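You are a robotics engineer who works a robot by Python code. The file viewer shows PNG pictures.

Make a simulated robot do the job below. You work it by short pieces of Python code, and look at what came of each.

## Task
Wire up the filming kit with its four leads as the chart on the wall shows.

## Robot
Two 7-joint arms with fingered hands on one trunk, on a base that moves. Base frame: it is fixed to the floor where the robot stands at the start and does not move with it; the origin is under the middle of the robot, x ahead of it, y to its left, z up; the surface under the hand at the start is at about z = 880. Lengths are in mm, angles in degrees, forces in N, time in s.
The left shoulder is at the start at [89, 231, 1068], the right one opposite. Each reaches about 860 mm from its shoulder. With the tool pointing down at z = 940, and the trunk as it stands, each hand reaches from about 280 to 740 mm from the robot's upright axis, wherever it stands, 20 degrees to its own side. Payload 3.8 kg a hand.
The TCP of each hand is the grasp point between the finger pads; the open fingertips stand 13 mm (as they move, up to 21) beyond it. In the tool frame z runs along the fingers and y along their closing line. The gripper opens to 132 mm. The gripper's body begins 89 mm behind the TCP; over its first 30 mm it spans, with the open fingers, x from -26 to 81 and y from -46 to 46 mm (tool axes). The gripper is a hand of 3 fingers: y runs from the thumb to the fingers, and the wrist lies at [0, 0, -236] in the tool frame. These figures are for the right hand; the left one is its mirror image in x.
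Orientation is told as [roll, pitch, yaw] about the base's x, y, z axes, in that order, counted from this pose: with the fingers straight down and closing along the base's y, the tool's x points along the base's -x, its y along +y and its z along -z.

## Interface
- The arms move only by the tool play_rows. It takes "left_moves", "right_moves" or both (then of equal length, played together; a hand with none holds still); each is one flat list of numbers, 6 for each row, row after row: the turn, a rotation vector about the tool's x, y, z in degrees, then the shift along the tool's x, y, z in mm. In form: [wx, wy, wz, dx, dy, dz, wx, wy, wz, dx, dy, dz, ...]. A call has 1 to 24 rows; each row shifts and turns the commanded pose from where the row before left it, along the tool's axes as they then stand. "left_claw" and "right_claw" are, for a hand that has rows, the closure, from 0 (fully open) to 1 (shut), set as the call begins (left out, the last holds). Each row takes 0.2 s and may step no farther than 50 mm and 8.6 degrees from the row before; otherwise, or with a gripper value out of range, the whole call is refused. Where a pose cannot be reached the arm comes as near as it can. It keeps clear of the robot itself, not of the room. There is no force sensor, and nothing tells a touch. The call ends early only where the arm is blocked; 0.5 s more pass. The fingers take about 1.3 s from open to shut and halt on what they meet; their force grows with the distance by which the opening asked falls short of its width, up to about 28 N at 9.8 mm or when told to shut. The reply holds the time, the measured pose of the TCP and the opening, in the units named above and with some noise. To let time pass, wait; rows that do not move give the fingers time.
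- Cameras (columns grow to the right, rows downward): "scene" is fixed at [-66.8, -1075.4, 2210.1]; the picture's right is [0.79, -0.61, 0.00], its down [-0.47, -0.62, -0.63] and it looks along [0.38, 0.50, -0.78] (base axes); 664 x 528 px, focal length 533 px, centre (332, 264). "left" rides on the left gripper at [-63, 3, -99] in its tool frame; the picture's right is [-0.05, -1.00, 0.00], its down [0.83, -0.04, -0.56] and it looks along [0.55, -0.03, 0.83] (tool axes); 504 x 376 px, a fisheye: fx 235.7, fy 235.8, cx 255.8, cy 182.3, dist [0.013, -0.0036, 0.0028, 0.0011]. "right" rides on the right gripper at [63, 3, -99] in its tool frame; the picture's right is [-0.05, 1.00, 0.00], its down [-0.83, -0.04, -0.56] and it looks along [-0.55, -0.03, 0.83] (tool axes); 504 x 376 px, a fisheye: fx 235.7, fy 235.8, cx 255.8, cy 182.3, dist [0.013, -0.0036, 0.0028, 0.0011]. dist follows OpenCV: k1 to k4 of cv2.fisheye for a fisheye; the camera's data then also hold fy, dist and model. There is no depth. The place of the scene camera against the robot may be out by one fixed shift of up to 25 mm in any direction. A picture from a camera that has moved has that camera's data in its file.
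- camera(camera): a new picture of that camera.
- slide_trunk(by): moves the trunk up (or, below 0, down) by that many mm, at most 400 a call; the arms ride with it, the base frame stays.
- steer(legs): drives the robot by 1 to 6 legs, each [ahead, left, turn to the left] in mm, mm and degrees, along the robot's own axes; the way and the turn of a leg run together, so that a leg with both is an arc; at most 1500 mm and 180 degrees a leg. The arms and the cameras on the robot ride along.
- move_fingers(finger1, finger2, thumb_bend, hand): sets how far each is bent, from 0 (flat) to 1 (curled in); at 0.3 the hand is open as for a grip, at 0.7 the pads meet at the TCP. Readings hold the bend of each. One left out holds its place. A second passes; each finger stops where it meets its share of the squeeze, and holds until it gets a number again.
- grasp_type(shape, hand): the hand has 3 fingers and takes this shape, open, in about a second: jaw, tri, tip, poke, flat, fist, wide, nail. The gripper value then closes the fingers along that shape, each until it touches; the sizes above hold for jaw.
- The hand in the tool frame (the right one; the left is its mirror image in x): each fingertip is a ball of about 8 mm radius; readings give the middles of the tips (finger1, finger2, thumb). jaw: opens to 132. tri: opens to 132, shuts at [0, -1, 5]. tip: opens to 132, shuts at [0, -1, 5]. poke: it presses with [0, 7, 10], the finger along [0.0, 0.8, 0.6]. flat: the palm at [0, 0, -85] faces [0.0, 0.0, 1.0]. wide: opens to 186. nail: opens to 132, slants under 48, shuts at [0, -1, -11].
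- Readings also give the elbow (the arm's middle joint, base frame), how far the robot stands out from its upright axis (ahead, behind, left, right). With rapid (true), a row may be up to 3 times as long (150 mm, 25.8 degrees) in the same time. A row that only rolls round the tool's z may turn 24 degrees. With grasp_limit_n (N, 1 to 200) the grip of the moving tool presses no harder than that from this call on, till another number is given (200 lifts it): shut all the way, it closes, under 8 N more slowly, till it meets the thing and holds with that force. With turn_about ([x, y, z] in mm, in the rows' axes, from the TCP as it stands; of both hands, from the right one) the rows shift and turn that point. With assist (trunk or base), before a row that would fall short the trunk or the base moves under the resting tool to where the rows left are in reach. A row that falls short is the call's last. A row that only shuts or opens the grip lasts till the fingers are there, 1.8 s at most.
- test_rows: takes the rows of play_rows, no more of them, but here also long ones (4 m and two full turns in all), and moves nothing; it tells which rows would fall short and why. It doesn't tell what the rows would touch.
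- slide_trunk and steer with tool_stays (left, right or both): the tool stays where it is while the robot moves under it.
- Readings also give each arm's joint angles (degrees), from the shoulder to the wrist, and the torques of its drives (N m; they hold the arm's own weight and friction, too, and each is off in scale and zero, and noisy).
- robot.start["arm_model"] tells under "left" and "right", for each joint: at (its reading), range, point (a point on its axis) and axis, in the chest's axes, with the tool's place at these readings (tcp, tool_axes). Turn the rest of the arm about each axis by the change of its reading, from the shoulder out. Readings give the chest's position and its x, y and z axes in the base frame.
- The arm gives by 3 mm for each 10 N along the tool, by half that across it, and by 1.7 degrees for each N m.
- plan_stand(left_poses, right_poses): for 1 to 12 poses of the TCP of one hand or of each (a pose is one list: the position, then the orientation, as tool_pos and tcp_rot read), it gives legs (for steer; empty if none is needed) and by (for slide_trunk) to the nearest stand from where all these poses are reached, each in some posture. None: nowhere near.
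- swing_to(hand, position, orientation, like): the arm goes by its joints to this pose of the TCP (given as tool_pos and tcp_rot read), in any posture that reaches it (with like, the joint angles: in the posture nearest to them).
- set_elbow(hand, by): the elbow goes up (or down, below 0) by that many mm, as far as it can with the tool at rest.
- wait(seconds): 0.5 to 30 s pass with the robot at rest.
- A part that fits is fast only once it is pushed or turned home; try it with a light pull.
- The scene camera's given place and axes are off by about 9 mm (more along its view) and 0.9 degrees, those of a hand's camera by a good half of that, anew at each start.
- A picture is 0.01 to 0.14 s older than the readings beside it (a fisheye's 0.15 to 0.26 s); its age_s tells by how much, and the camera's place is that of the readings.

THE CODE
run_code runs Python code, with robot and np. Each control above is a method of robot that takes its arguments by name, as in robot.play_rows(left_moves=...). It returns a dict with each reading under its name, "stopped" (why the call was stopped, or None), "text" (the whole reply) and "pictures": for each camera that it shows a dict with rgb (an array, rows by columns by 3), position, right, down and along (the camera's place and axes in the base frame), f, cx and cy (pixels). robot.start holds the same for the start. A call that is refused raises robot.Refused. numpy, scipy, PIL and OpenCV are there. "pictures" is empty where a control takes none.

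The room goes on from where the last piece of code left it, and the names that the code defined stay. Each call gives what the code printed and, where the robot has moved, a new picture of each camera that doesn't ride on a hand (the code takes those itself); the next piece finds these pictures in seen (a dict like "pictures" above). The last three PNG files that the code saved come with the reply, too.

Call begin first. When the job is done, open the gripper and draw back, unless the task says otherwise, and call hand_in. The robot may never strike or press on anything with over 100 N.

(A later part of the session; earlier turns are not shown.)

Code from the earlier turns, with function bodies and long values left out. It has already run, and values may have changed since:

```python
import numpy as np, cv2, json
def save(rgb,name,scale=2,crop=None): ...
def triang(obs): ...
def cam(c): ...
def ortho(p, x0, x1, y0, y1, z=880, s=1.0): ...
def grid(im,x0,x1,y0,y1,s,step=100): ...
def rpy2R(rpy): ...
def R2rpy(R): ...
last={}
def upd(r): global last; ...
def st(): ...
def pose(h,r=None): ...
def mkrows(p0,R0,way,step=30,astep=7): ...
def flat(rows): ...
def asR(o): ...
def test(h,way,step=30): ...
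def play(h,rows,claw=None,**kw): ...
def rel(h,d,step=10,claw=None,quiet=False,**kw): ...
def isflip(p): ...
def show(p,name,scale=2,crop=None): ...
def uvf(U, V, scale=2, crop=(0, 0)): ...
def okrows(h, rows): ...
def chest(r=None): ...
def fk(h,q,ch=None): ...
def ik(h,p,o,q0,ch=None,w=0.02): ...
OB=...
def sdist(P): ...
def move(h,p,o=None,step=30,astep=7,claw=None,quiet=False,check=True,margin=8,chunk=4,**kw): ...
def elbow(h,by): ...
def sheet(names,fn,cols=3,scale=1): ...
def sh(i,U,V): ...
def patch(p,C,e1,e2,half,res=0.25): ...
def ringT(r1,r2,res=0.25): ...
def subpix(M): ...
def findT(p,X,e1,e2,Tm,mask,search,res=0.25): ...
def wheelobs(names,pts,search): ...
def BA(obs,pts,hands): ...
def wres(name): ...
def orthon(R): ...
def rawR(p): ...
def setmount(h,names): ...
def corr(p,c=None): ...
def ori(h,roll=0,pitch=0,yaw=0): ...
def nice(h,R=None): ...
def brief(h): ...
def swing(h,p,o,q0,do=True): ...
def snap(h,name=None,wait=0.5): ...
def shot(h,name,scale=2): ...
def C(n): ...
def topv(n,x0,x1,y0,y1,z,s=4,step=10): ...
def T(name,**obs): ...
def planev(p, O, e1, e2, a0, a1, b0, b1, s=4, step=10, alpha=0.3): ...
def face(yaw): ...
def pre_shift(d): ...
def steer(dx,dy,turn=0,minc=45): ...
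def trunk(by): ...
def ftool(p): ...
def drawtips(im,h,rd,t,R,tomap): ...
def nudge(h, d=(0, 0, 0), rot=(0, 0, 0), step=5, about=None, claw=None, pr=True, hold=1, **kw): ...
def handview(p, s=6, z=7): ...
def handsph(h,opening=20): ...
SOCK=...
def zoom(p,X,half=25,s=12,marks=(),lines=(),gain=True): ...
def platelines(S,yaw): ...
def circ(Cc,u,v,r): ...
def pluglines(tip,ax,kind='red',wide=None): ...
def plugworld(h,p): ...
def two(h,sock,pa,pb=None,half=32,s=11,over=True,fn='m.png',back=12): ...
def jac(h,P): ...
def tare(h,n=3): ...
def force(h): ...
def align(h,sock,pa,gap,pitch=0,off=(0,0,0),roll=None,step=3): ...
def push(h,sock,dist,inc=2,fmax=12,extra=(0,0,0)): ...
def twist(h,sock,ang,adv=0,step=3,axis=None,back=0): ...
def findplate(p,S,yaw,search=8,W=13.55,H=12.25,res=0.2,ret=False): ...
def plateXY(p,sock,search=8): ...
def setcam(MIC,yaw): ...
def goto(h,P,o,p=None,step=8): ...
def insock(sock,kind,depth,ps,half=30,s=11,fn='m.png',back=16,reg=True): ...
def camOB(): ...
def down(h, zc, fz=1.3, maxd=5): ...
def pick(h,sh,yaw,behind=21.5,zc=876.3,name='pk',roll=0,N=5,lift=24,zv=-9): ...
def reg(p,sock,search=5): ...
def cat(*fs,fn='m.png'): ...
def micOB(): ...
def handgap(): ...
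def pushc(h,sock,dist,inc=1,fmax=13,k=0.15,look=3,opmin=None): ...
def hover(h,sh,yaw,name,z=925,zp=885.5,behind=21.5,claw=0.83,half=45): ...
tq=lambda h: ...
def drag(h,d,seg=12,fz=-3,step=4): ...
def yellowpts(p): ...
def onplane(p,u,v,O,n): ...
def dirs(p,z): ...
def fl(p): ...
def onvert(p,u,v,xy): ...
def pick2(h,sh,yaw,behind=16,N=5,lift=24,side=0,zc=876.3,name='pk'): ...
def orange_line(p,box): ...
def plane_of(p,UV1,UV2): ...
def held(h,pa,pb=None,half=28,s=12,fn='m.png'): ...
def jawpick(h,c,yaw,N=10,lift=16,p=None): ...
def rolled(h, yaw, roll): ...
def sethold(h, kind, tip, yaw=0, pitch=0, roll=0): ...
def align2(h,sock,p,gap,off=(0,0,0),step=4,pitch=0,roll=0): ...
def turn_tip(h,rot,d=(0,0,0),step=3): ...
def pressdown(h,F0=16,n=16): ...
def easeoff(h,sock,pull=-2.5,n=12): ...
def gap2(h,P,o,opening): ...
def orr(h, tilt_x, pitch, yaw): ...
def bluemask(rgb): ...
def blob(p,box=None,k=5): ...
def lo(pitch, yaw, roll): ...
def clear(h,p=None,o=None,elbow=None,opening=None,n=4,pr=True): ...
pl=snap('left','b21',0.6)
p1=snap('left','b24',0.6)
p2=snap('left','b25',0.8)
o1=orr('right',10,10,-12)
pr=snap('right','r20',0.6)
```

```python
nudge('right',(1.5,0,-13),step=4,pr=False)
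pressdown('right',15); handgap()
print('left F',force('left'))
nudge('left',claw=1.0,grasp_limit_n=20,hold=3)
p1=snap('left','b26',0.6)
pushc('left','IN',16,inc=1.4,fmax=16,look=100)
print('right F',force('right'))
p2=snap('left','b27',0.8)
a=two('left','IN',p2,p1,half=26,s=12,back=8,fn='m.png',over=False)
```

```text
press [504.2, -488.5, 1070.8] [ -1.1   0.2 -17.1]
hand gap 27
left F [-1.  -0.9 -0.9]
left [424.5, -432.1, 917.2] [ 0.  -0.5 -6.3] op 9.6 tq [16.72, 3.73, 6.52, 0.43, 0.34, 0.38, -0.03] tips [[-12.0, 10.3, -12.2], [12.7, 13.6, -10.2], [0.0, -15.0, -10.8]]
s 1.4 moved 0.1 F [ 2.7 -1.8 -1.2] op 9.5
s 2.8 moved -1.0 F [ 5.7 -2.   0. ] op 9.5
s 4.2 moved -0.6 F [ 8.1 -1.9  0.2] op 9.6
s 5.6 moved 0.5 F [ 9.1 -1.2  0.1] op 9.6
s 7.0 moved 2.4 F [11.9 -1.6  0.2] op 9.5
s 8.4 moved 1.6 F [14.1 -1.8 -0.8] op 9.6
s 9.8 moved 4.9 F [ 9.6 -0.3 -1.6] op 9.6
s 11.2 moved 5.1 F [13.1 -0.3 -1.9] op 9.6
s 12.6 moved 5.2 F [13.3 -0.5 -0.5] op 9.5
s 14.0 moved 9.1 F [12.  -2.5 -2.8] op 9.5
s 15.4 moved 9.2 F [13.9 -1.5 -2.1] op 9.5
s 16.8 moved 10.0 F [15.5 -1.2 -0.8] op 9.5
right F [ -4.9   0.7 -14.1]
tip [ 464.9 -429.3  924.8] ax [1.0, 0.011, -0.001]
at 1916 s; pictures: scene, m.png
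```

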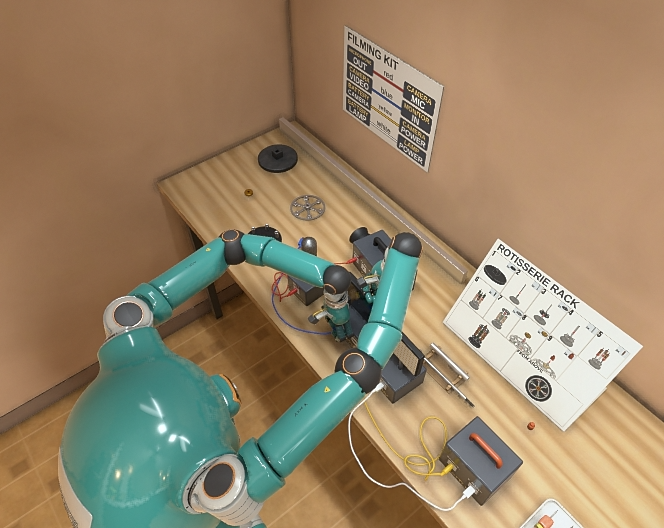

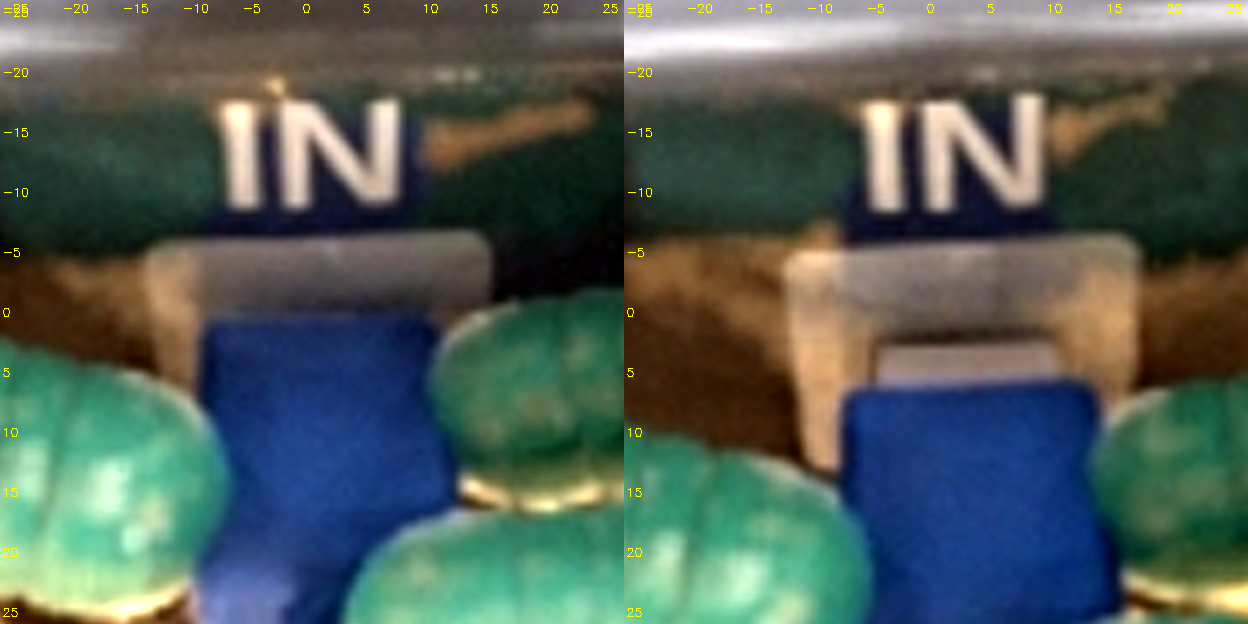

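```python
pushc('left','IN',2.8,inc=1.4,fmax=18,look=100)
p3=snap('left','b28',0.6)
easeoff('left','IN',pull=-2.5,n=12)
nudge('left',claw=0.74,grasp_limit_n=200,hold=6)
p4=snap('left','b29',0.8)
a=two('left','IN',p3,p4,half=26,s=12,back=10,fn='m.png',over=False)
```

```text
s 1.4 moved 0.4 F [16.3 -1.3 -2. ] op 9.5
s 2.8 moved 2.3 F [17.  -1.6 -1.2] op 9.5
[436.9, -429.9, 918.8] [13.7 -1.2 -0. ]
[436.8, -429.9, 918.8] [10.8 -1.  -1.1]
[436.7, -429.9, 918.7] [ 7.6 -0.8 -1.3]
[436.6, -429.9, 918.7] [ 4.6 -0.7 -1. ]
[436.4, -429.8, 918.7] [ 2.  -0.3 -0.6]
[435.4, -429.6, 917.3] [-1.2  0.9 -0.4]
[434.9, -429.5, 917.0] [-5.6  2.4  2.4]
left [436.0, -427.6, 917.5] [ 0.1 -0.3 -6.7] op 34.3 tq [16.34, 4.02, 6.36, -0.25, 0.02, 0.14, -0.02] tips [[-12.0, 24.5, -11.1], [12.9, 24.7, -11.7], [0.3, -26.5, -11.8]]
tip [ 467.2 -429.3  926.2] ax [1.0, 0.008, -0.002]
at 1926 s; pictures: scene, m.png
```

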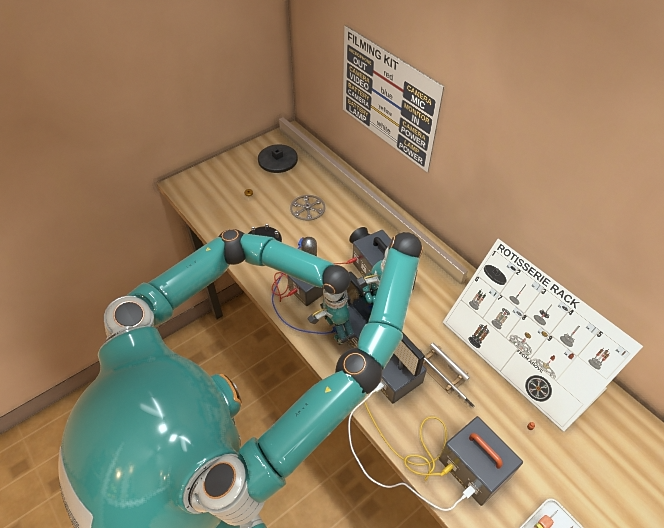

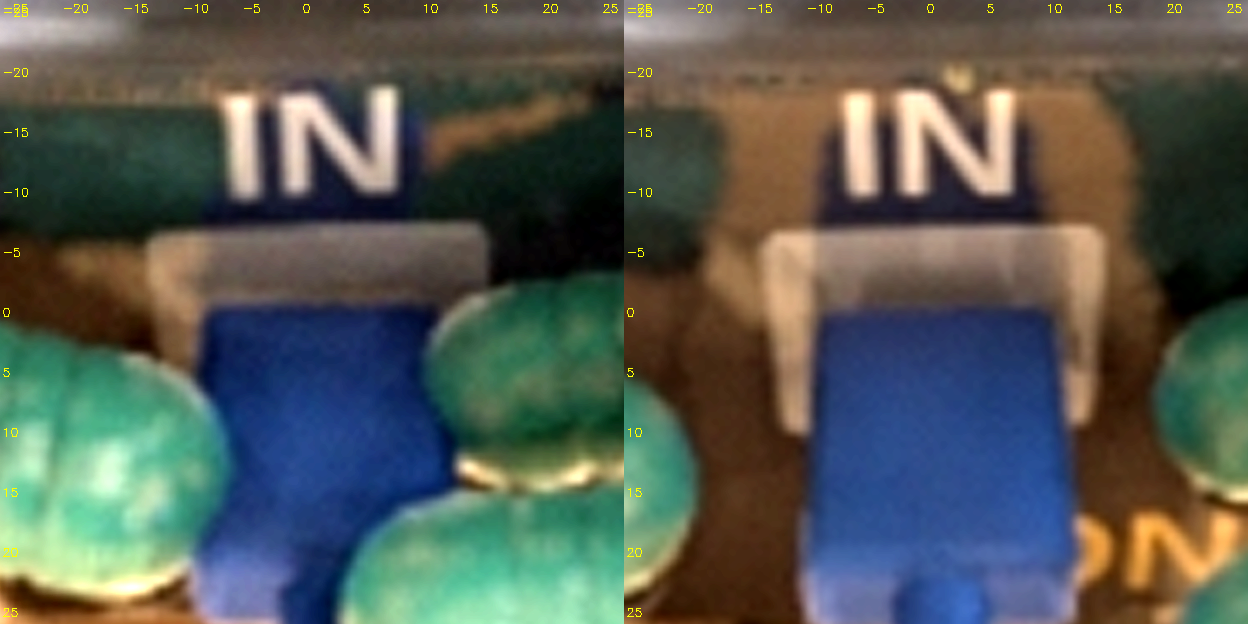

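```python
nudge('left',(-6,0,0),step=4,pr=False)
nudge('right',(1,-2,20),step=6,pr=False)
nudge('left',(-20,0,45),step=8,pr=False)
move('left',(360,-330,1040),ori('left',0,0,-6),step=15); handgap()
pr=snap('right','r21',0.6); print(pr['position'])
d=447-pr['position'][0]
nudge('right',(d,35,0),step=8); clear('right')
pr=snap('right','r22',0.8); print(pr['position'])
S=SOCK['IN'][0]
save(np.hstack([zoom(pr,S+[-10,0,0],half=30,s=10)[0],topv('r22',400,480,-470,-390,928.5,7.5,5)]),'a.png',1)
save(pr['rgb'][::-1,::-1].copy(),'b.png',2)
```

```text
left pos [362.1, -328.6, 1038.4] ori [ 0.  -0.4 -6. ] open 34.3 q [104.7, 60.9, -59.7, 107.6, 102.6, -101.9, -24.0] elb [244.8, -63.1, 1206.9] t 1934.3
 clear [(83, ('fing', 'mic')), (92, ('tip', 'mic')), (98, ('body', 'mic'))]
hand gap 139
[ 469.8 -499.7 1183.3]
right [482.1, -457.9, 1080.0] [ 10.3  11.9 -10.1] op 0.0 tq [17.88, 5.94, 4.4, -0.78, 0.25, -0.06, 0.01] tips [[10.8, 1.2, -11.8], [-11.8, 1.1, -11.2], [-0.6, -2.8, -13.5]]
 clear [(8, ('tip', 'screen')), (16, ('fing', 'screen')), (55, ('fing', 'lamppanel')), (84, ('body', 'screen'))]
[ 445.9 -465.  1182.7]
at 1938 s; pictures: scene, a.png, b.png
```

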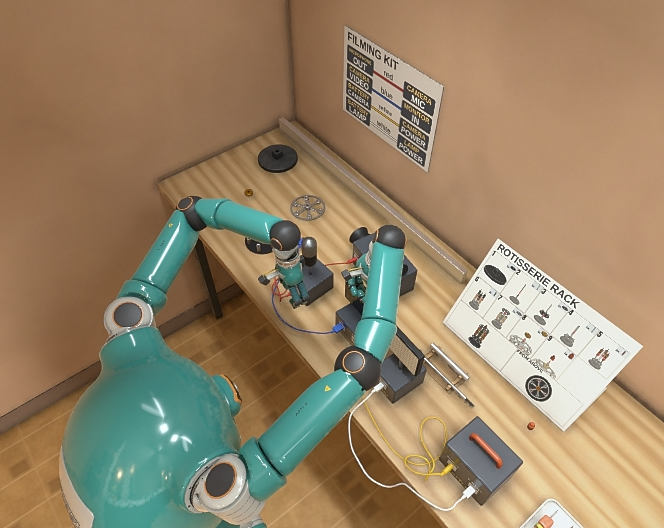

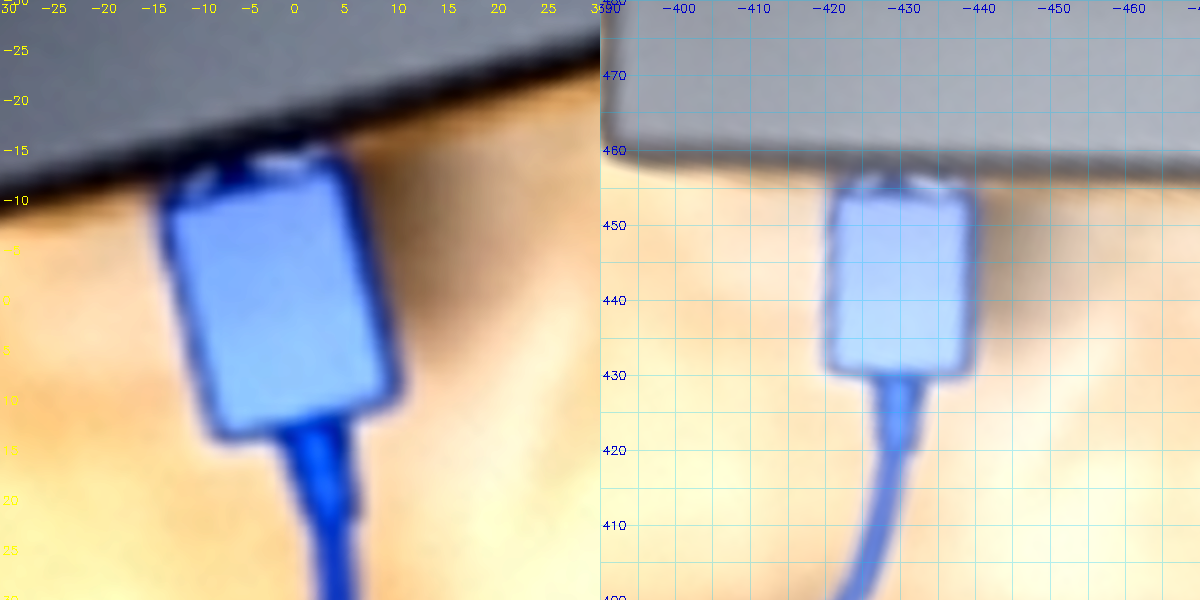

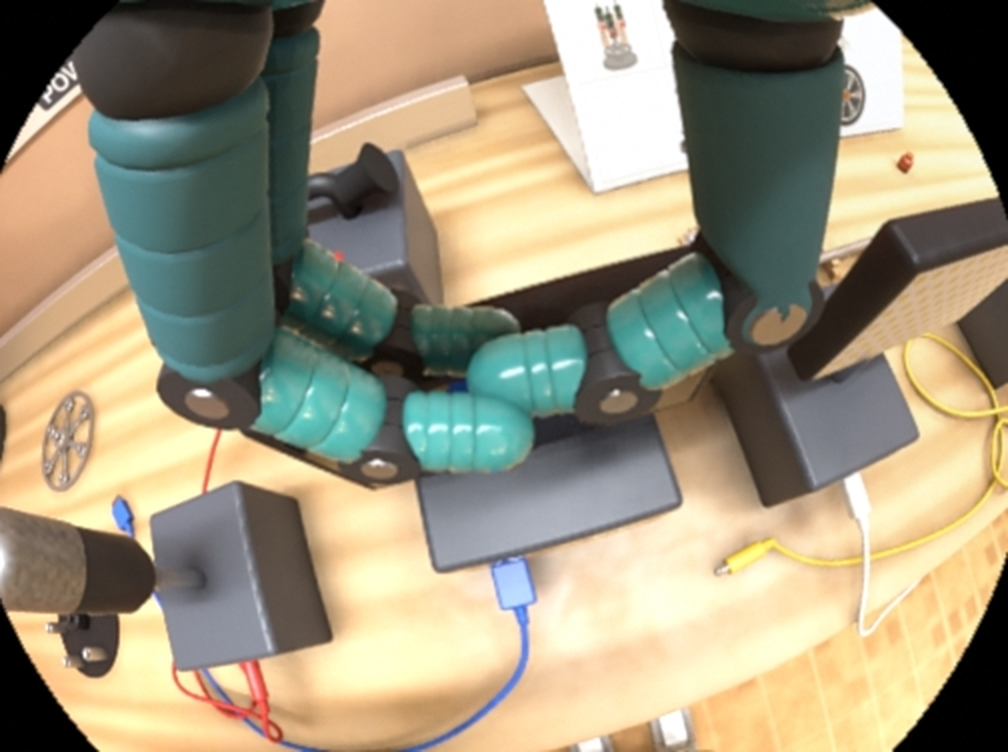

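```python
OB['screen']=([509.5,-460,1023.5],[10.5,81,50.5],-2); OB['monbase']=([509.5,-459.5,916],[53.5,64,35],-2)
SOCK['IN']=(np.array([456.0,-430.0,923.8]),-2.0)
move('right',(440,-520,1170),ori('right',0,0,0),step=15)
move('right',(280,-660,1160),ori('right',0,0,10),step=25)
move('left',(330,-330,1190),ori('left',0,0,-6),step=25)
steer(75,90)
nudge('left',claw=0.45,hold=5,pr=False)
move('left',(590,-340,1140),ori('left',0,5,-6),step=20)
pl=snap('left','c1',0.8); save(pl['rgb'][::-1,::-1].copy(),'a.png',2); print(pl['position'])
save(topv('c1',480,700,-480,-230,1074,4,10),'b.png',1)
```

```text
right pos [440.8, -519.2, 1171.4] ori [-0.1  0.   0.1] open 0.0 q [133.5, 40.9, -76.6, 63.7, 112.9, -107.6, -33.9] elb [263.2, -737.6, 1309.8] t 1942.8
 clear [(93, ('fing', 'lamppanel')), (95, ('tip', 'lamppanel')), (110, ('tip', 'screen'))]
right pos [280.0, -658.9, 1160.3] ori [-0.3 -0.1  9.8] open 0.0 q [134.7, 78.4, -73.3, 114.1, 126.8, -104.0, -28.8] elb [164.6, -920.1, 1305.5] t 1945.2
 clear [(183, ('tip', 'lamppanel')), (188, ('fing', 'lamppanel')), (223, ('hbox', 'lamppanel'))]
left pos [328.1, -331.9, 1191.7] ori [ 0.   0.  -6.1] open 34.3 q [134.4, 64.5, -71.9, 97.3, 123.1, -107.8, -27.0] elb [208.6, -78.1, 1320.2] t 1947.6
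 clear [(164, ('fing', 'mic')), (166, ('tip', 'mic')), (202, ('tip', 'screen'))]
shift clearance [(105, ('tip', 'mic')), (120, ('tip', 'lamppanel'))]
base [-9.2, -383.0, 0.4]
left pos [404.0, -242.5, 1190.2] ori [ 0.   0.  -6.1] open 34.3 q [134.4, 64.5, -71.9, 97.3, 123.1, -107.8, -26.9] elb [279.6, 7.7, 1318.0] t 1949.8
right pos [352.9, -571.4, 1161.2] ori [-0.3  0.   9.7] open 0.0 q [135.3, 78.5, -75.0, 114.1, 126.9, -103.3, -29.4] elb [235.8, -831.2, 1311.2] t 1949.8
Traceback (most recent call last):
  File "code280", line 8, in <module>
    move('left',(590,-340,1140),ori('left',0,5,-6),step=20)
    ~~~~^^^^^^^^^^^^^^^^^^^^^^^^^^^^^^^^^^^^^^^^^^^^^^^^^^^
  File "code15", line 7, in move
    if not ok: raise RuntimeError('not in reach: '+t)
               ^^^^^^^^^^^^^^^^^^^^^^^^^^^^^^^^^^^^^^
RuntimeError: not in reach: left hand would fall short: row 1 (row 1: joint 6 at its end (1 is at the shoulder); short by 9.0 mm and 0.0 degrees; no clear posture reaches the last pose from here; it does with the base 100.0 mm ahead and 0.0 to the left; it does with the tool turned by [-2.0, -15.0, 0.0] degrees about the base axes; with assist the robot looks for a place from which the rows are in reach)
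left fingertips at the last pose, as now bent (base frame): [[573.0, -385.0, 1137.0], [597.0, -387.0, 1135.0], [595.0, -296.0, 1137.0]]
at 1952 s; pictures: scene
```

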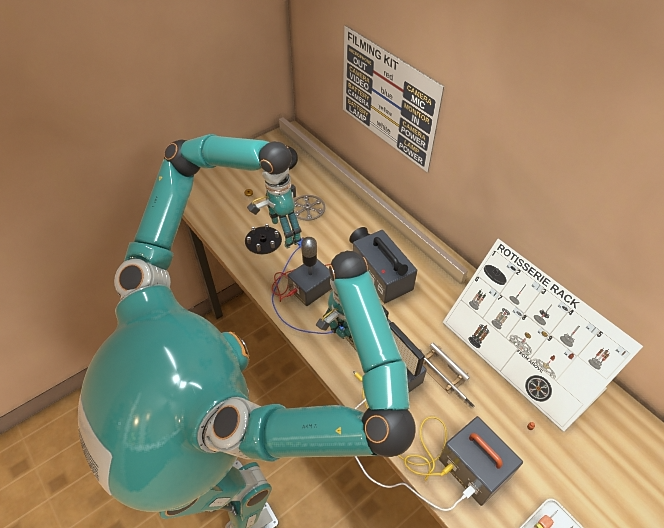

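```python
move('left',(350,-120,1190),ori('left',0,0,-6),step=25)
nudge('right',claw=0.45,hold=5,pr=False)
W=[((520,-400,1160),ori('right',0,-10,0)),((575,-345,1110),ori('right',0,-3,-3)),((595,-338,1000),ori('right',0,0,-3)),((595,-338,912),ori('right',0,0,-3)),((630,-390,912),ori('right',0,0,2))]
print(test('right',W)[:400])
move('right',*W[0],step=20); handgap()
move('right',*W[1],step=15); handgap()
pr=snap('right','c1',0.8); save(pr['rgb'][::-1,::-1].copy(),'a.png',2); print(pr['position'])
save(topv('c1',480,560,-480,-330,1074,6,10),'b.png',1)
```

```text
left pos [349.7, -120.2, 1189.7] ori [-0.1 -0.2 -6.2] open 73.5 q [135.0, 87.7, -72.8, 110.3, 127.1, -111.2, -36.0] elb [195.8, 104.4, 1305.0] t 1955.7
 clear [(145, ('tip', 'mic')), (149, ('fing', 'mic')), (223, ('body', 'mic'))]
every row is in reach
right fingertips at the last pose, as now bent (base frame): [[617.0, -346.0, 907.0], [641.0, -346.0, 906.0], [633.0, -435.0, 907.0]]
right pos [521.8, -399.2, 1158.9] ori [-0.3 -9.9  0.3] open 73.3 q [135.6, 41.3, -80.6, 73.3, 109.1, -97.2, -27.6] elb [331.2, -649.2, 1320.1] t 1960.9
 clear [(73, ('tip', 'screen')), (88, ('fing', 'screen')), (96, ('fing', 'mic'))]
hand gap 195
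right pos [574.1, -345.1, 1111.7] ori [ 0.2 -3.  -3.2] open 73.3 q [131.5, 20.5, -83.3, 37.9, 109.0, -99.7, -40.1] elb [343.4, -538.7, 1276.1] t 1962.8
 clear [(51, ('tip', 'screen')), (60, ('fing', 'screen')), (67, ('fing', 'mic'))]
hand gap 188
[ 514.3 -339.1 1203.1]
at 1964 s; pictures: scene, a.png, b.png
```

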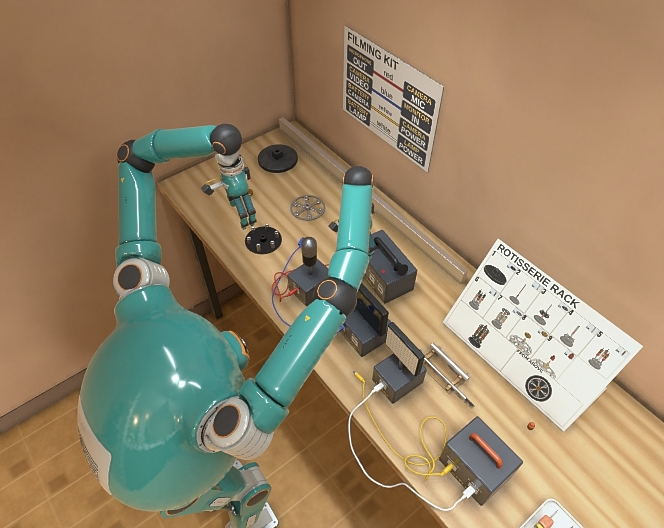

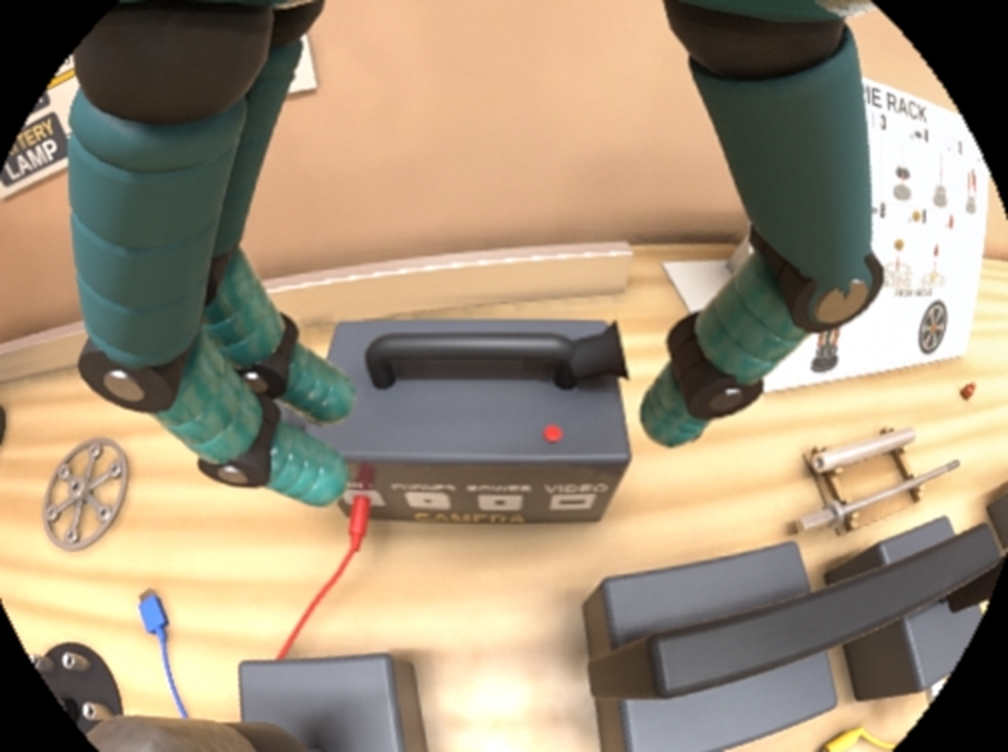

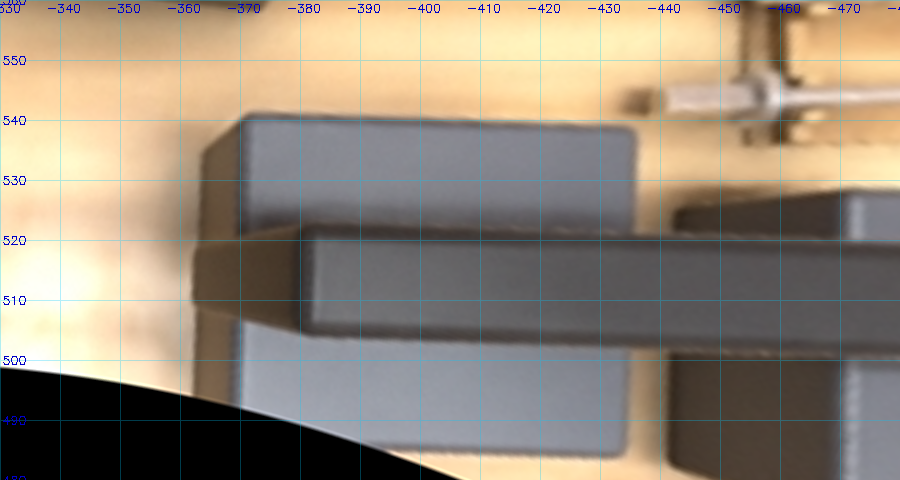

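```python
OB['screen']=([511,-460,1023.5],[9.5,81,50.5],-2.1); OB['monbase']=([511,-459.5,916],[53.5,64,35],-2.1)
nudge('right',claw=1.0,hold=6,pr=False)
move('right',(590,-345,1000),ori('right',0,-3,-1),step=12)
move('right',(590,-347,930),ori('right',0,-3,-1),step=8)
pr=snap('right','c2',0.8); save(pr['rgb'][::-1,::-1].copy(),'a.png',2); print(pr['position'])
for s in ('VIDEO','POWER','PHONES'): plateXY(pr,s,6)
```

```text
right pos [589.7, -344.8, 999.8] ori [ 0.1 -2.9 -1.1] open 0.0 q [121.9, 20.8, -86.0, 45.3, 105.5, -89.0, -39.0] elb [366.0, -556.0, 1222.3] t 1970.9
 clear [(40, ('hcam', 'screen')), (40, ('tip', 'cam')), (46, ('body', 'screen'))]
right pos [589.0, -348.6, 929.0] ori [ 0.1 -3.  -1.2] open 0.0 q [117.3, 21.2, -89.6, 50.1, 104.1, -81.9, -36.4] elb [374.4, -567.0, 1191.0] t 1973.2
 clear [(15, ('fing', 'monbase')), (19, ('hcam', 'screen')), (25, ('tip', 'cam'))]
[ 529.4 -343.6 1020.6]
VIDEO shift [0.6 1.8] score 1.7 [ 625.3 -398.4  924.3]
POWER shift [0.3 1.2] score 3.7 [ 630.5 -353.4  924.3]
PHONES shift [0.3 0.9] score 1.4 [ 635.5 -308.   924.3]
at 1974 s; pictures: scene, a.png
```

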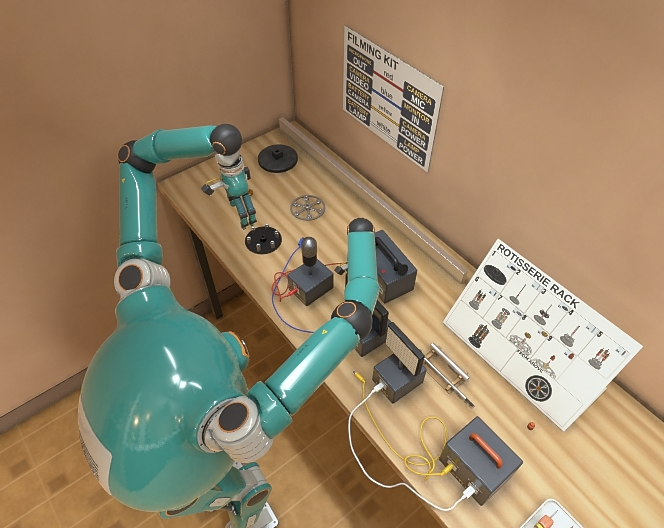

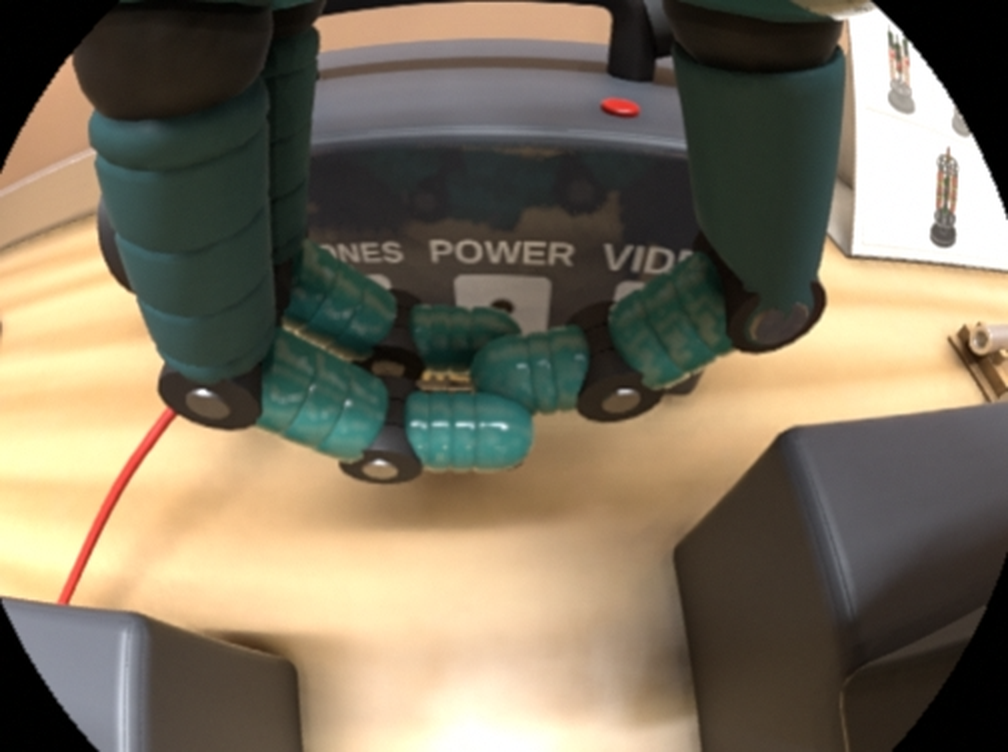

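```python
move('right',(602,-356,897),ori('right',0,-3,0),step=6,margin=3)
tare('right')
for i in range(16):
    nudge('right',(2,-0.1,0),step=2,pr=False); F=force('right'); print(last['right_tool_pos'],F.round(1))
    if F[0]>17 or last['right_tool_pos'][0]>619: break
nudge('right',(-9,0,0),step=3)
pr=snap('right','c3',0.8); save(pr['rgb'][::-1,::-1].copy(),'a.png',2)
for s in ('VIDEO','POWER','PHONES'):
    S,yw=SOCK[s]; SOCK[s]=(S+[8,0,0],yw); plateXY(pr,s,7)
```

```text
right pos [604.8, -355.2, 898.8] ori [-0.1 -3.3  0.3] open 0.0 q [114.1, 19.0, -89.8, 45.0, 102.1, -80.2, -41.3] elb [374.4, -557.6, 1167.3] t 1978.1
 clear [(9, ('tip', 'cam')), (10, ('fing', 'cam')), (12, ('hcam', 'screen'))]
[606.4, -355.9, 898.3] [-0.   0.  -0.4]
[607.4, -356.1, 898.7] [0.2 0.1 0. ]
[609.5, -356.3, 898.2] [ 0.  0. -1.]
[610.3, -356.6, 897.2] [-0.1  0.   0.3]
[613.3, -356.1, 898.3] [ 2.   0.2 -0.6]
[612.7, -356.5, 897.5] [ 5.9  0.2 -0.9]
[612.9, -356.3, 897.3] [11.5  0.7 -0.5]
[616.4, -355.9, 897.0] [10.4  1.2 -0.5]
[617.6, -356.3, 897.2] [12.1  1.2 -1.9]
[619.3, -355.7, 897.2] [11.1  1.5 -0.9]
right [614.1, -357.8, 896.9] [-0.3 -3.5  0.4] op 0.0 tq [18.6, 5.17, 4.32, -1.01, 0.04, -0.08, 0.04] tips [[11.6, 1.6, -13.7], [-11.5, 0.7, -12.8], [0.1, -3.1, -15.0]]
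VIDEO shift [1.  1.9] score 2.7 [ 632.6 -398.5  924.3]
POWER shift [0.4 2.5] score 4.5 [ 636.5 -353.5  924.3]
PHONES shift [-1.1 -3.5] score 0.8 [ 649.8 -303.5  924.3]
at 1989 s; pictures: scene, a.png
```

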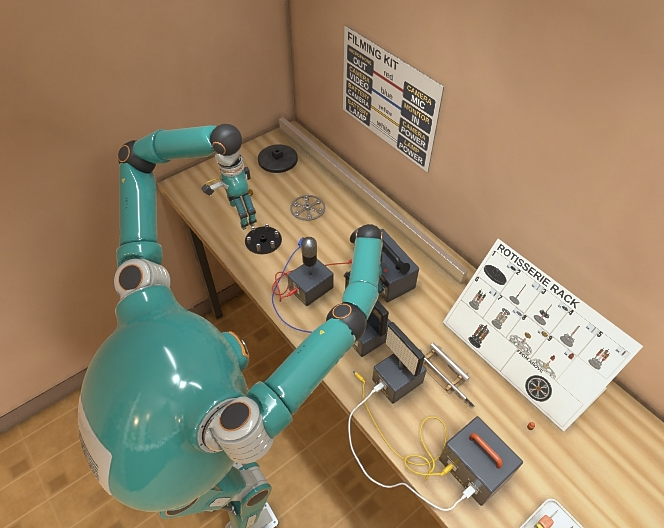

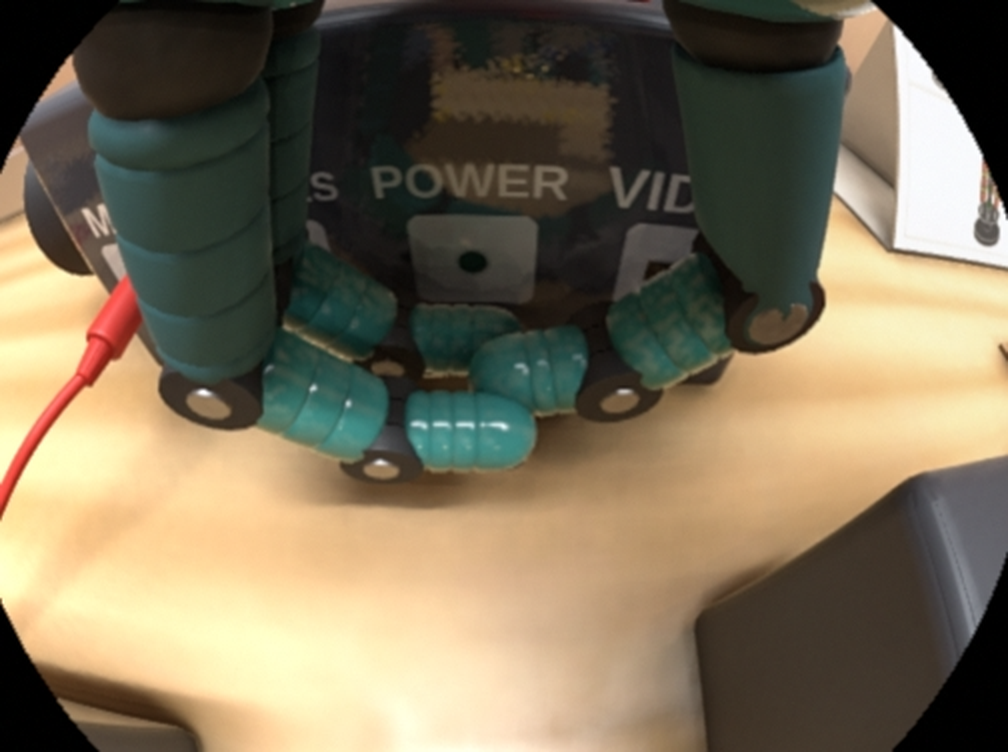

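```python
nudge('right',(0,-17,0),rot=(0,1.3,0),step=4); print(force('right'))
for i in range(16):
    nudge('right',(2,-0.1,0),step=2,pr=False); F=force('right'); print(last['right_tool_pos'],F.round(1))
    if F[0]>17 or last['right_tool_pos'][0]>627: break
nudge('right',(-8,4,0),step=3)
nudge('right',(-8,12,8),step=3)
nudge('right',claw=0.62,hold=5)
pr=snap('right','c4',0.8); save(pr['rgb'][::-1,::-1].copy(),'a.png',2)
SOCK['VIDEO']=(np.array([645,-399,924.3]),-2.5);SOCK['POWER']=(np.array([646,-353.5,924.3]),-2.5);SOCK['PHONES']=(np.array([648,-308,924.3]),-2.5)
for s in ('VIDEO','POWER','PHONES'): plateXY(pr,s,7)
```

```text
right [614.2, -373.7, 897.2] [-0.3 -1.9  0.3] op 0.0 tq [19.13, 5.16, 4.0, -0.89, -0.04, -0.08, 0.07] tips [[11.6, 1.6, -13.7], [-11.5, 0.7, -12.8], [0.1, -3.1, -15.0]]
[-0.2 -0.1 -0.2]
[616.9, -374.8, 896.9] [ 1.   0.2 -1. ]
[617.8, -373.9, 898.0] [ 3.7  0.2 -0.2]
[618.3, -373.9, 898.0] [ 7.1  0.2 -0.9]
[618.4, -374.0, 897.9] [10.5  1.4 -1.1]
[621.3, -374.1, 897.1] [10.6  1.6 -1. ]
[622.3, -375.2, 897.4] [10.5  1.4 -1.4]
[626.0, -376.0, 897.2] [11.7  2.2 -1.3]
[627.5, -374.8, 896.3] [11.2  1.7 -1.5]
right [621.7, -371.1, 898.2] [-0.4 -1.9  0.5] op 0.0 tq [19.2, 5.49, 3.6, -1.01, 0.02, -0.12, 0.05] tips [[11.6, 1.6, -13.7], [-12.1, -0.1, -12.2], [0.1, -3.1, -15.0]]
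right [614.1, -360.0, 904.8] [-0.4 -1.9  0.4] op 0.0 tq [19.51, 6.43, 3.89, -0.54, -0.11, 0.04, 0.07] tips [[11.6, 1.6, -13.7], [-12.1, -0.1, -12.2], [0.1, -3.1, -15.0]]
right [614.2, -360.2, 904.8] [-0.4 -1.9  0.4] op 49.8 tq [19.2, 5.54, 3.42, -0.64, -0.06, -0.02, 0.05] tips [[12.4, 33.7, -9.0], [-11.8, 32.0, -9.8], [-0.4, -33.7, -9.8]]
VIDEO shift [3.  1.8] score 6.3 [ 642.7 -400.9  924.3]
POWER shift [2.  0.9] score 6.8 [ 644.8 -355.5  924.3]
PHONES shift [1.6 0.7] score 4.9 [ 647.1 -310.   924.3]
at 2004 s; pictures: scene, a.png
```

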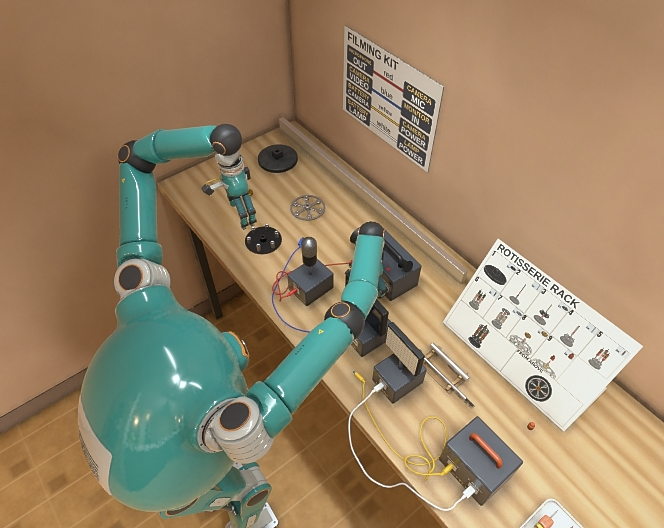

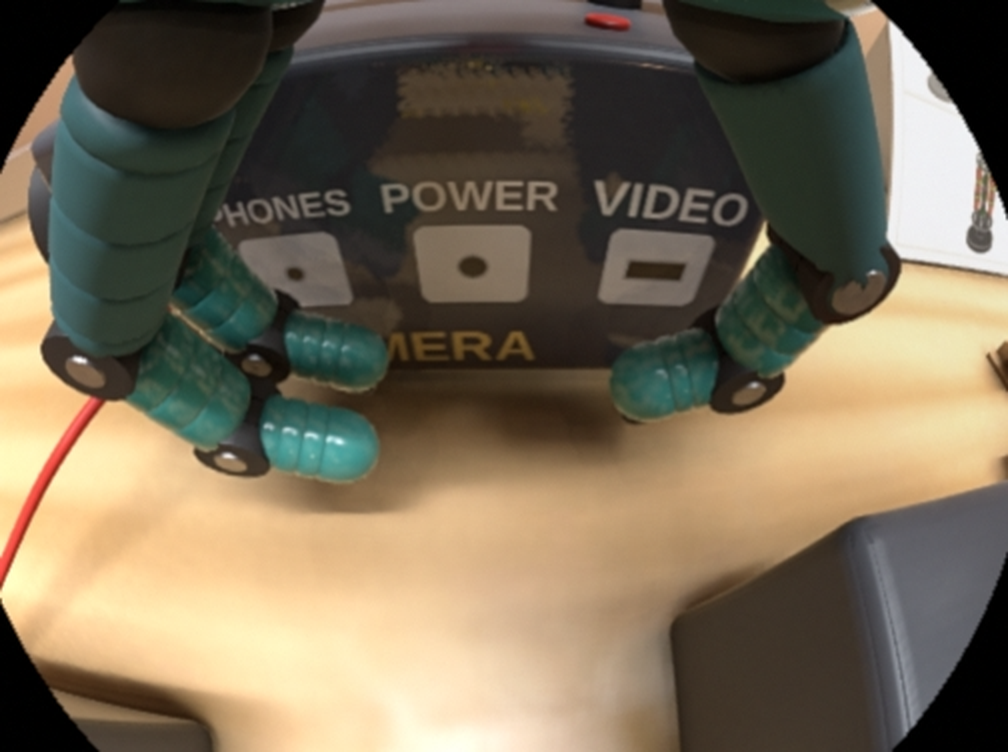

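```python
SOCK['VIDEO']=(np.array([642.7,-400.9,924.3]),-2.8);SOCK['POWER']=(np.array([644.8,-355.5,924.3]),-2.8);SOCK['PHONES']=(np.array([647.1,-310,924.3]),-2.8);SOCK['MIC']=(np.array([649.3,-264.7,924.3]),-2.8)
OB['cam']=([699.9,-335.4,928],[54,92,48],-2.8); OB['camhandle']=([702,-340,996],[10,66,22],-2.8); OB['finder']=([700,-410,1003],[22,22,24],-2.8); OB['lens']=([706,-216,926],[37,27,37],-2.8)
nudge('right',claw=0.76,hold=4,pr=False)
move('right',(598,-345,1000),ori('right',0,-2,0),step=10)
move('right',(570,-345,1130),ori('right',0,-6,0),step=15)
move('right',(440,-380,1190),ori('right',0,-6,0),step=20)
move('left',(300,-80,1190),ori('left',0,0,-6),step=25)
print(last['stands out'])
```

```text
right pos [598.1, -345.1, 1002.3] ori [ 0.1 -2.2 -0.2] open 30.8 q [123.1, 18.6, -85.3, 39.3, 105.5, -91.2, -43.2] elb [362.6, -540.0, 1212.4] t 2009.6
 clear [(42, ('hcam', 'screen')), (45, ('tip', 'cam')), (50, ('fing', 'cam'))]
right pos [569.9, -344.5, 1129.0] ori [ 0.2 -5.6 -0.2] open 30.8 q [133.9, 23.1, -82.9, 43.0, 108.6, -98.9, -40.1] elb [341.6, -548.7, 1289.8] t 2012.3
 clear [(73, ('tip', 'screen')), (77, ('fing', 'screen')), (78, ('fing', 'mic'))]
right pos [440.6, -381.5, 1189.3] ori [-0.1 -6.  -0.1] open 30.8 q [141.2, 42.7, -77.3, 81.7, 117.8, -101.3, -16.7] elb [316.8, -647.6, 1342.3] t 2015.1
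 clear [(123, ('fing', 'mic')), (127, ('tip', 'mic')), (132, ('tip', 'screen'))]
left pos [298.4, -81.2, 1190.8] ori [-0.1 -0.3 -6.1] open 73.5 q [138.9, 98.5, -72.7, 117.3, 131.6, -114.4, -37.4] elb [144.2, 133.4, 1288.5] t 2016.1
 clear [(201, ('tip', 'mic')), (202, ('fing', 'mic')), (265, ('tip', 'micbase'))]
[478.0, 280.0, 584.0, 331.0]
at 2016 s; pictures: scene
```

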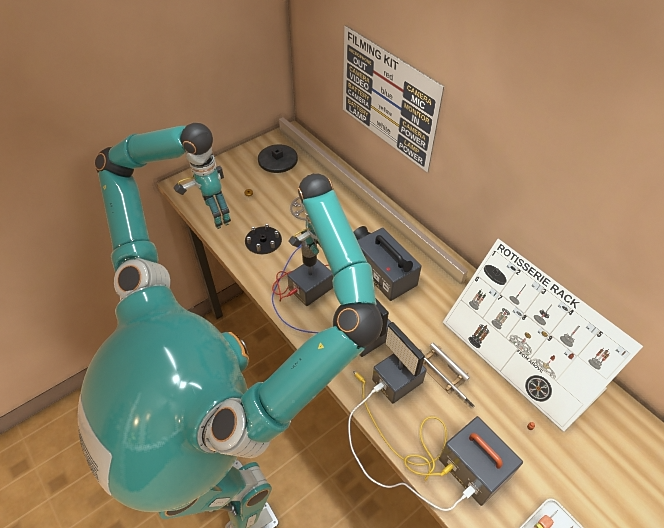

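```python
move('left',(400,-130,1240),ori('left',0,-10,-6),step=25); print(last['stands out']); handgap()
steer(25,235); print(last['stands out']); clear('left')
move('right',(530,-100,1060),ori('right',0,0,25),step=15); handgap()
move('right',(535,-95,960),ori('right',0,0,30),step=12); handgap()
pr=snap('right','d1',0.8); save(pr['rgb'][::-1,::-1].copy(),'a.png',2)
save(topv('d1',490,610,-140,-20,889.5,8,5),'b.png',1)
```

```text
left pos [402.1, -128.2, 1239.9] ori [ 0.1 -9.8 -5.9] open 73.5 q [138.5, 82.2, -70.6, 100.0, 119.1, -112.5, -39.9] elb [209.1, 82.8, 1315.4] t 2017.6
 clear [(148, ('tip', 'mic')), (158, ('fing', 'mic')), (247, ('body', 'mic'))]
[478.0, 280.0, 530.0, 331.0]
hand gap 118
shift clearance [(120, ('upper', 'wallL')), (85, ('tip', 'mic'))]
base [13.2, -145.8, 0.1]
left pos [424.6, 107.1, 1240.0] ori [ 0.1 -9.8 -5.7] open 73.5 q [138.5, 82.3, -70.6, 100.1, 119.1, -112.4, -39.8] elb [236.1, 318.6, 1315.6] t 2020.6
right pos [464.2, -145.4, 1189.5] ori [-0.1 -6.  -0.1] open 30.8 q [140.9, 42.7, -77.4, 81.7, 117.8, -101.2, -16.7] elb [339.8, -416.1, 1344.5] t 2020.6
[478.0, 280.0, 531.0, 330.0]
 clear [(119, ('upper', 'wallL')), (123, ('forearm', 'wallL')), (301, ('tip', 'disc')), (307, ('fing', 'mic'))]
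right pos [530.2, -99.7, 1060.8] ori [ 0.   0.1 25. ] open 30.8 q [126.7, 29.4, -79.1, 67.1, 108.8, -95.5, -49.0] elb [386.1, -357.8, 1256.7] t 2023.3
 clear [(86, ('fing', 'mic')), (96, ('tip', 'mic')), (111, ('hcam', 'mic'))]
hand gap 125
right pos [534.3, -95.0, 959.6] ori [-0.   0.1 30.2] open 30.8 q [118.0, 27.1, -83.4, 70.5, 103.2, -86.1, -52.4] elb [396.9, -359.3, 1209.2] t 2026.3
 clear [(42, ('tip', 'disc')), (44, ('fing', 'disc')), (46, ('forearm', 'mic'))]
hand gap 132
at 2027 s; pictures: scene, a.png, b.png
```

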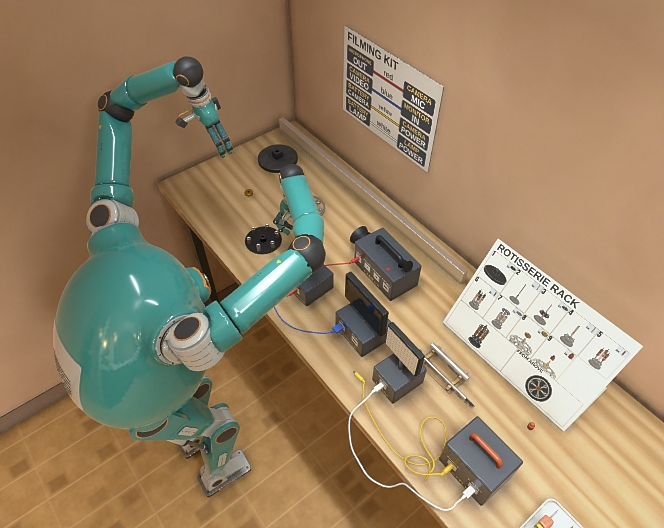

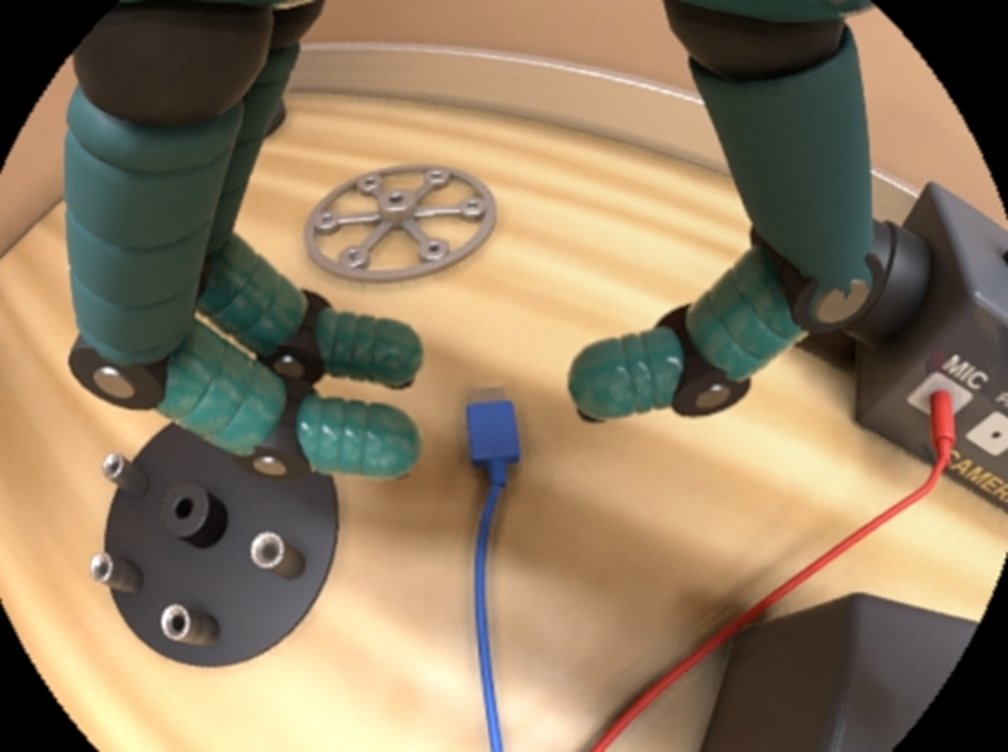

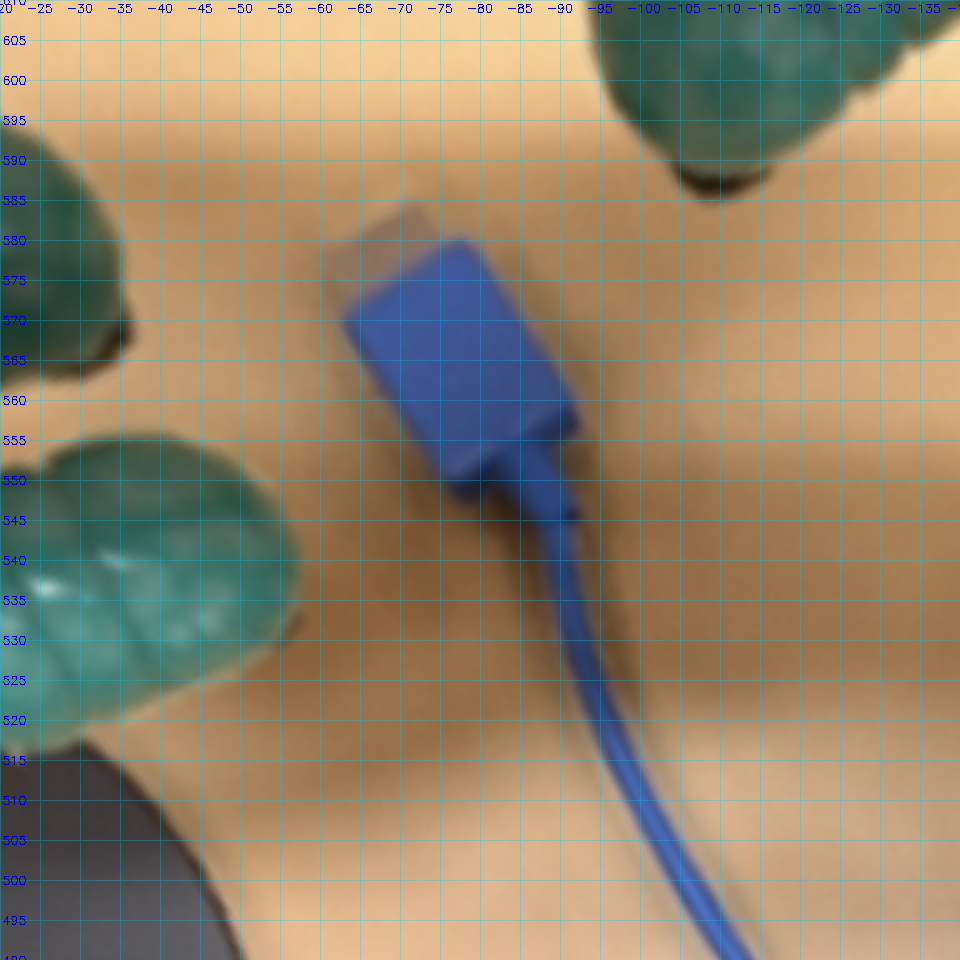

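```python
move('right',(555,-83,960),ori('right',0,0,33),step=10)
r=upd(robot.steer(legs=[[-15,70,0]],tool_stays='right')); print(r['robot x, y, heading'],r.get('stopped')); brief('right'); clear('right'); clear('left',n=2)
elbow('right',40); handgap()
e=np.array(last['right_elbow'])
print(clear('right',(559,-81,877),ori('right',0,0,33),elbow=e+[0,0,-45],n=5,pr=False))
```

```text
right pos [556.2, -82.2, 959.9] ori [ 0.2  0.  32.8] open 30.8 q [118.0, 22.8, -82.9, 61.3, 102.9, -87.3, -59.8] elb [396.4, -331.9, 1202.8] t 2028.1
 clear [(43, ('tip', 'disc')), (44, ('forearm', 'mic')), (45, ('fing', 'disc'))]
[-2.3, -77.9, 0.1] None
right pos [557.4, -82.5, 958.5] ori [ 0.1 -0.1 32.9] open 30.8 q [116.7, 33.7, -83.8, 69.5, 103.0, -86.6, -62.6] elb [382.1, -330.0, 1204.7] t 2030.6
 clear [(42, ('tip', 'disc')), (43, ('fing', 'disc')), (46, ('forearm', 'mic')), (84, ('fing', 'micbase'))]
 clear [(47, ('upper', 'wallL')), (51, ('forearm', 'wallL'))]
right pos [557.4, -82.5, 958.5] ori [ 0.1 -0.1 32.9] open 30.8 q [125.7, 33.4, -100.2, 69.5, 116.5, -77.3, -65.9] elb [373.7, -312.4, 1247.9] t 2031.6
 clear [(42, ('tip', 'disc')), (43, ('fing', 'disc')), (71, ('forearm', 'mic'))]
hand gap 200
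[(-14, ('fing', 'disc')), (-1, ('tip', 'disc')), (15, ('forearm', 'mic')), (43, ('body', 'disc')), (77, ('hcam', 'micbase'))]
at 2032 s; pictures: scene
```

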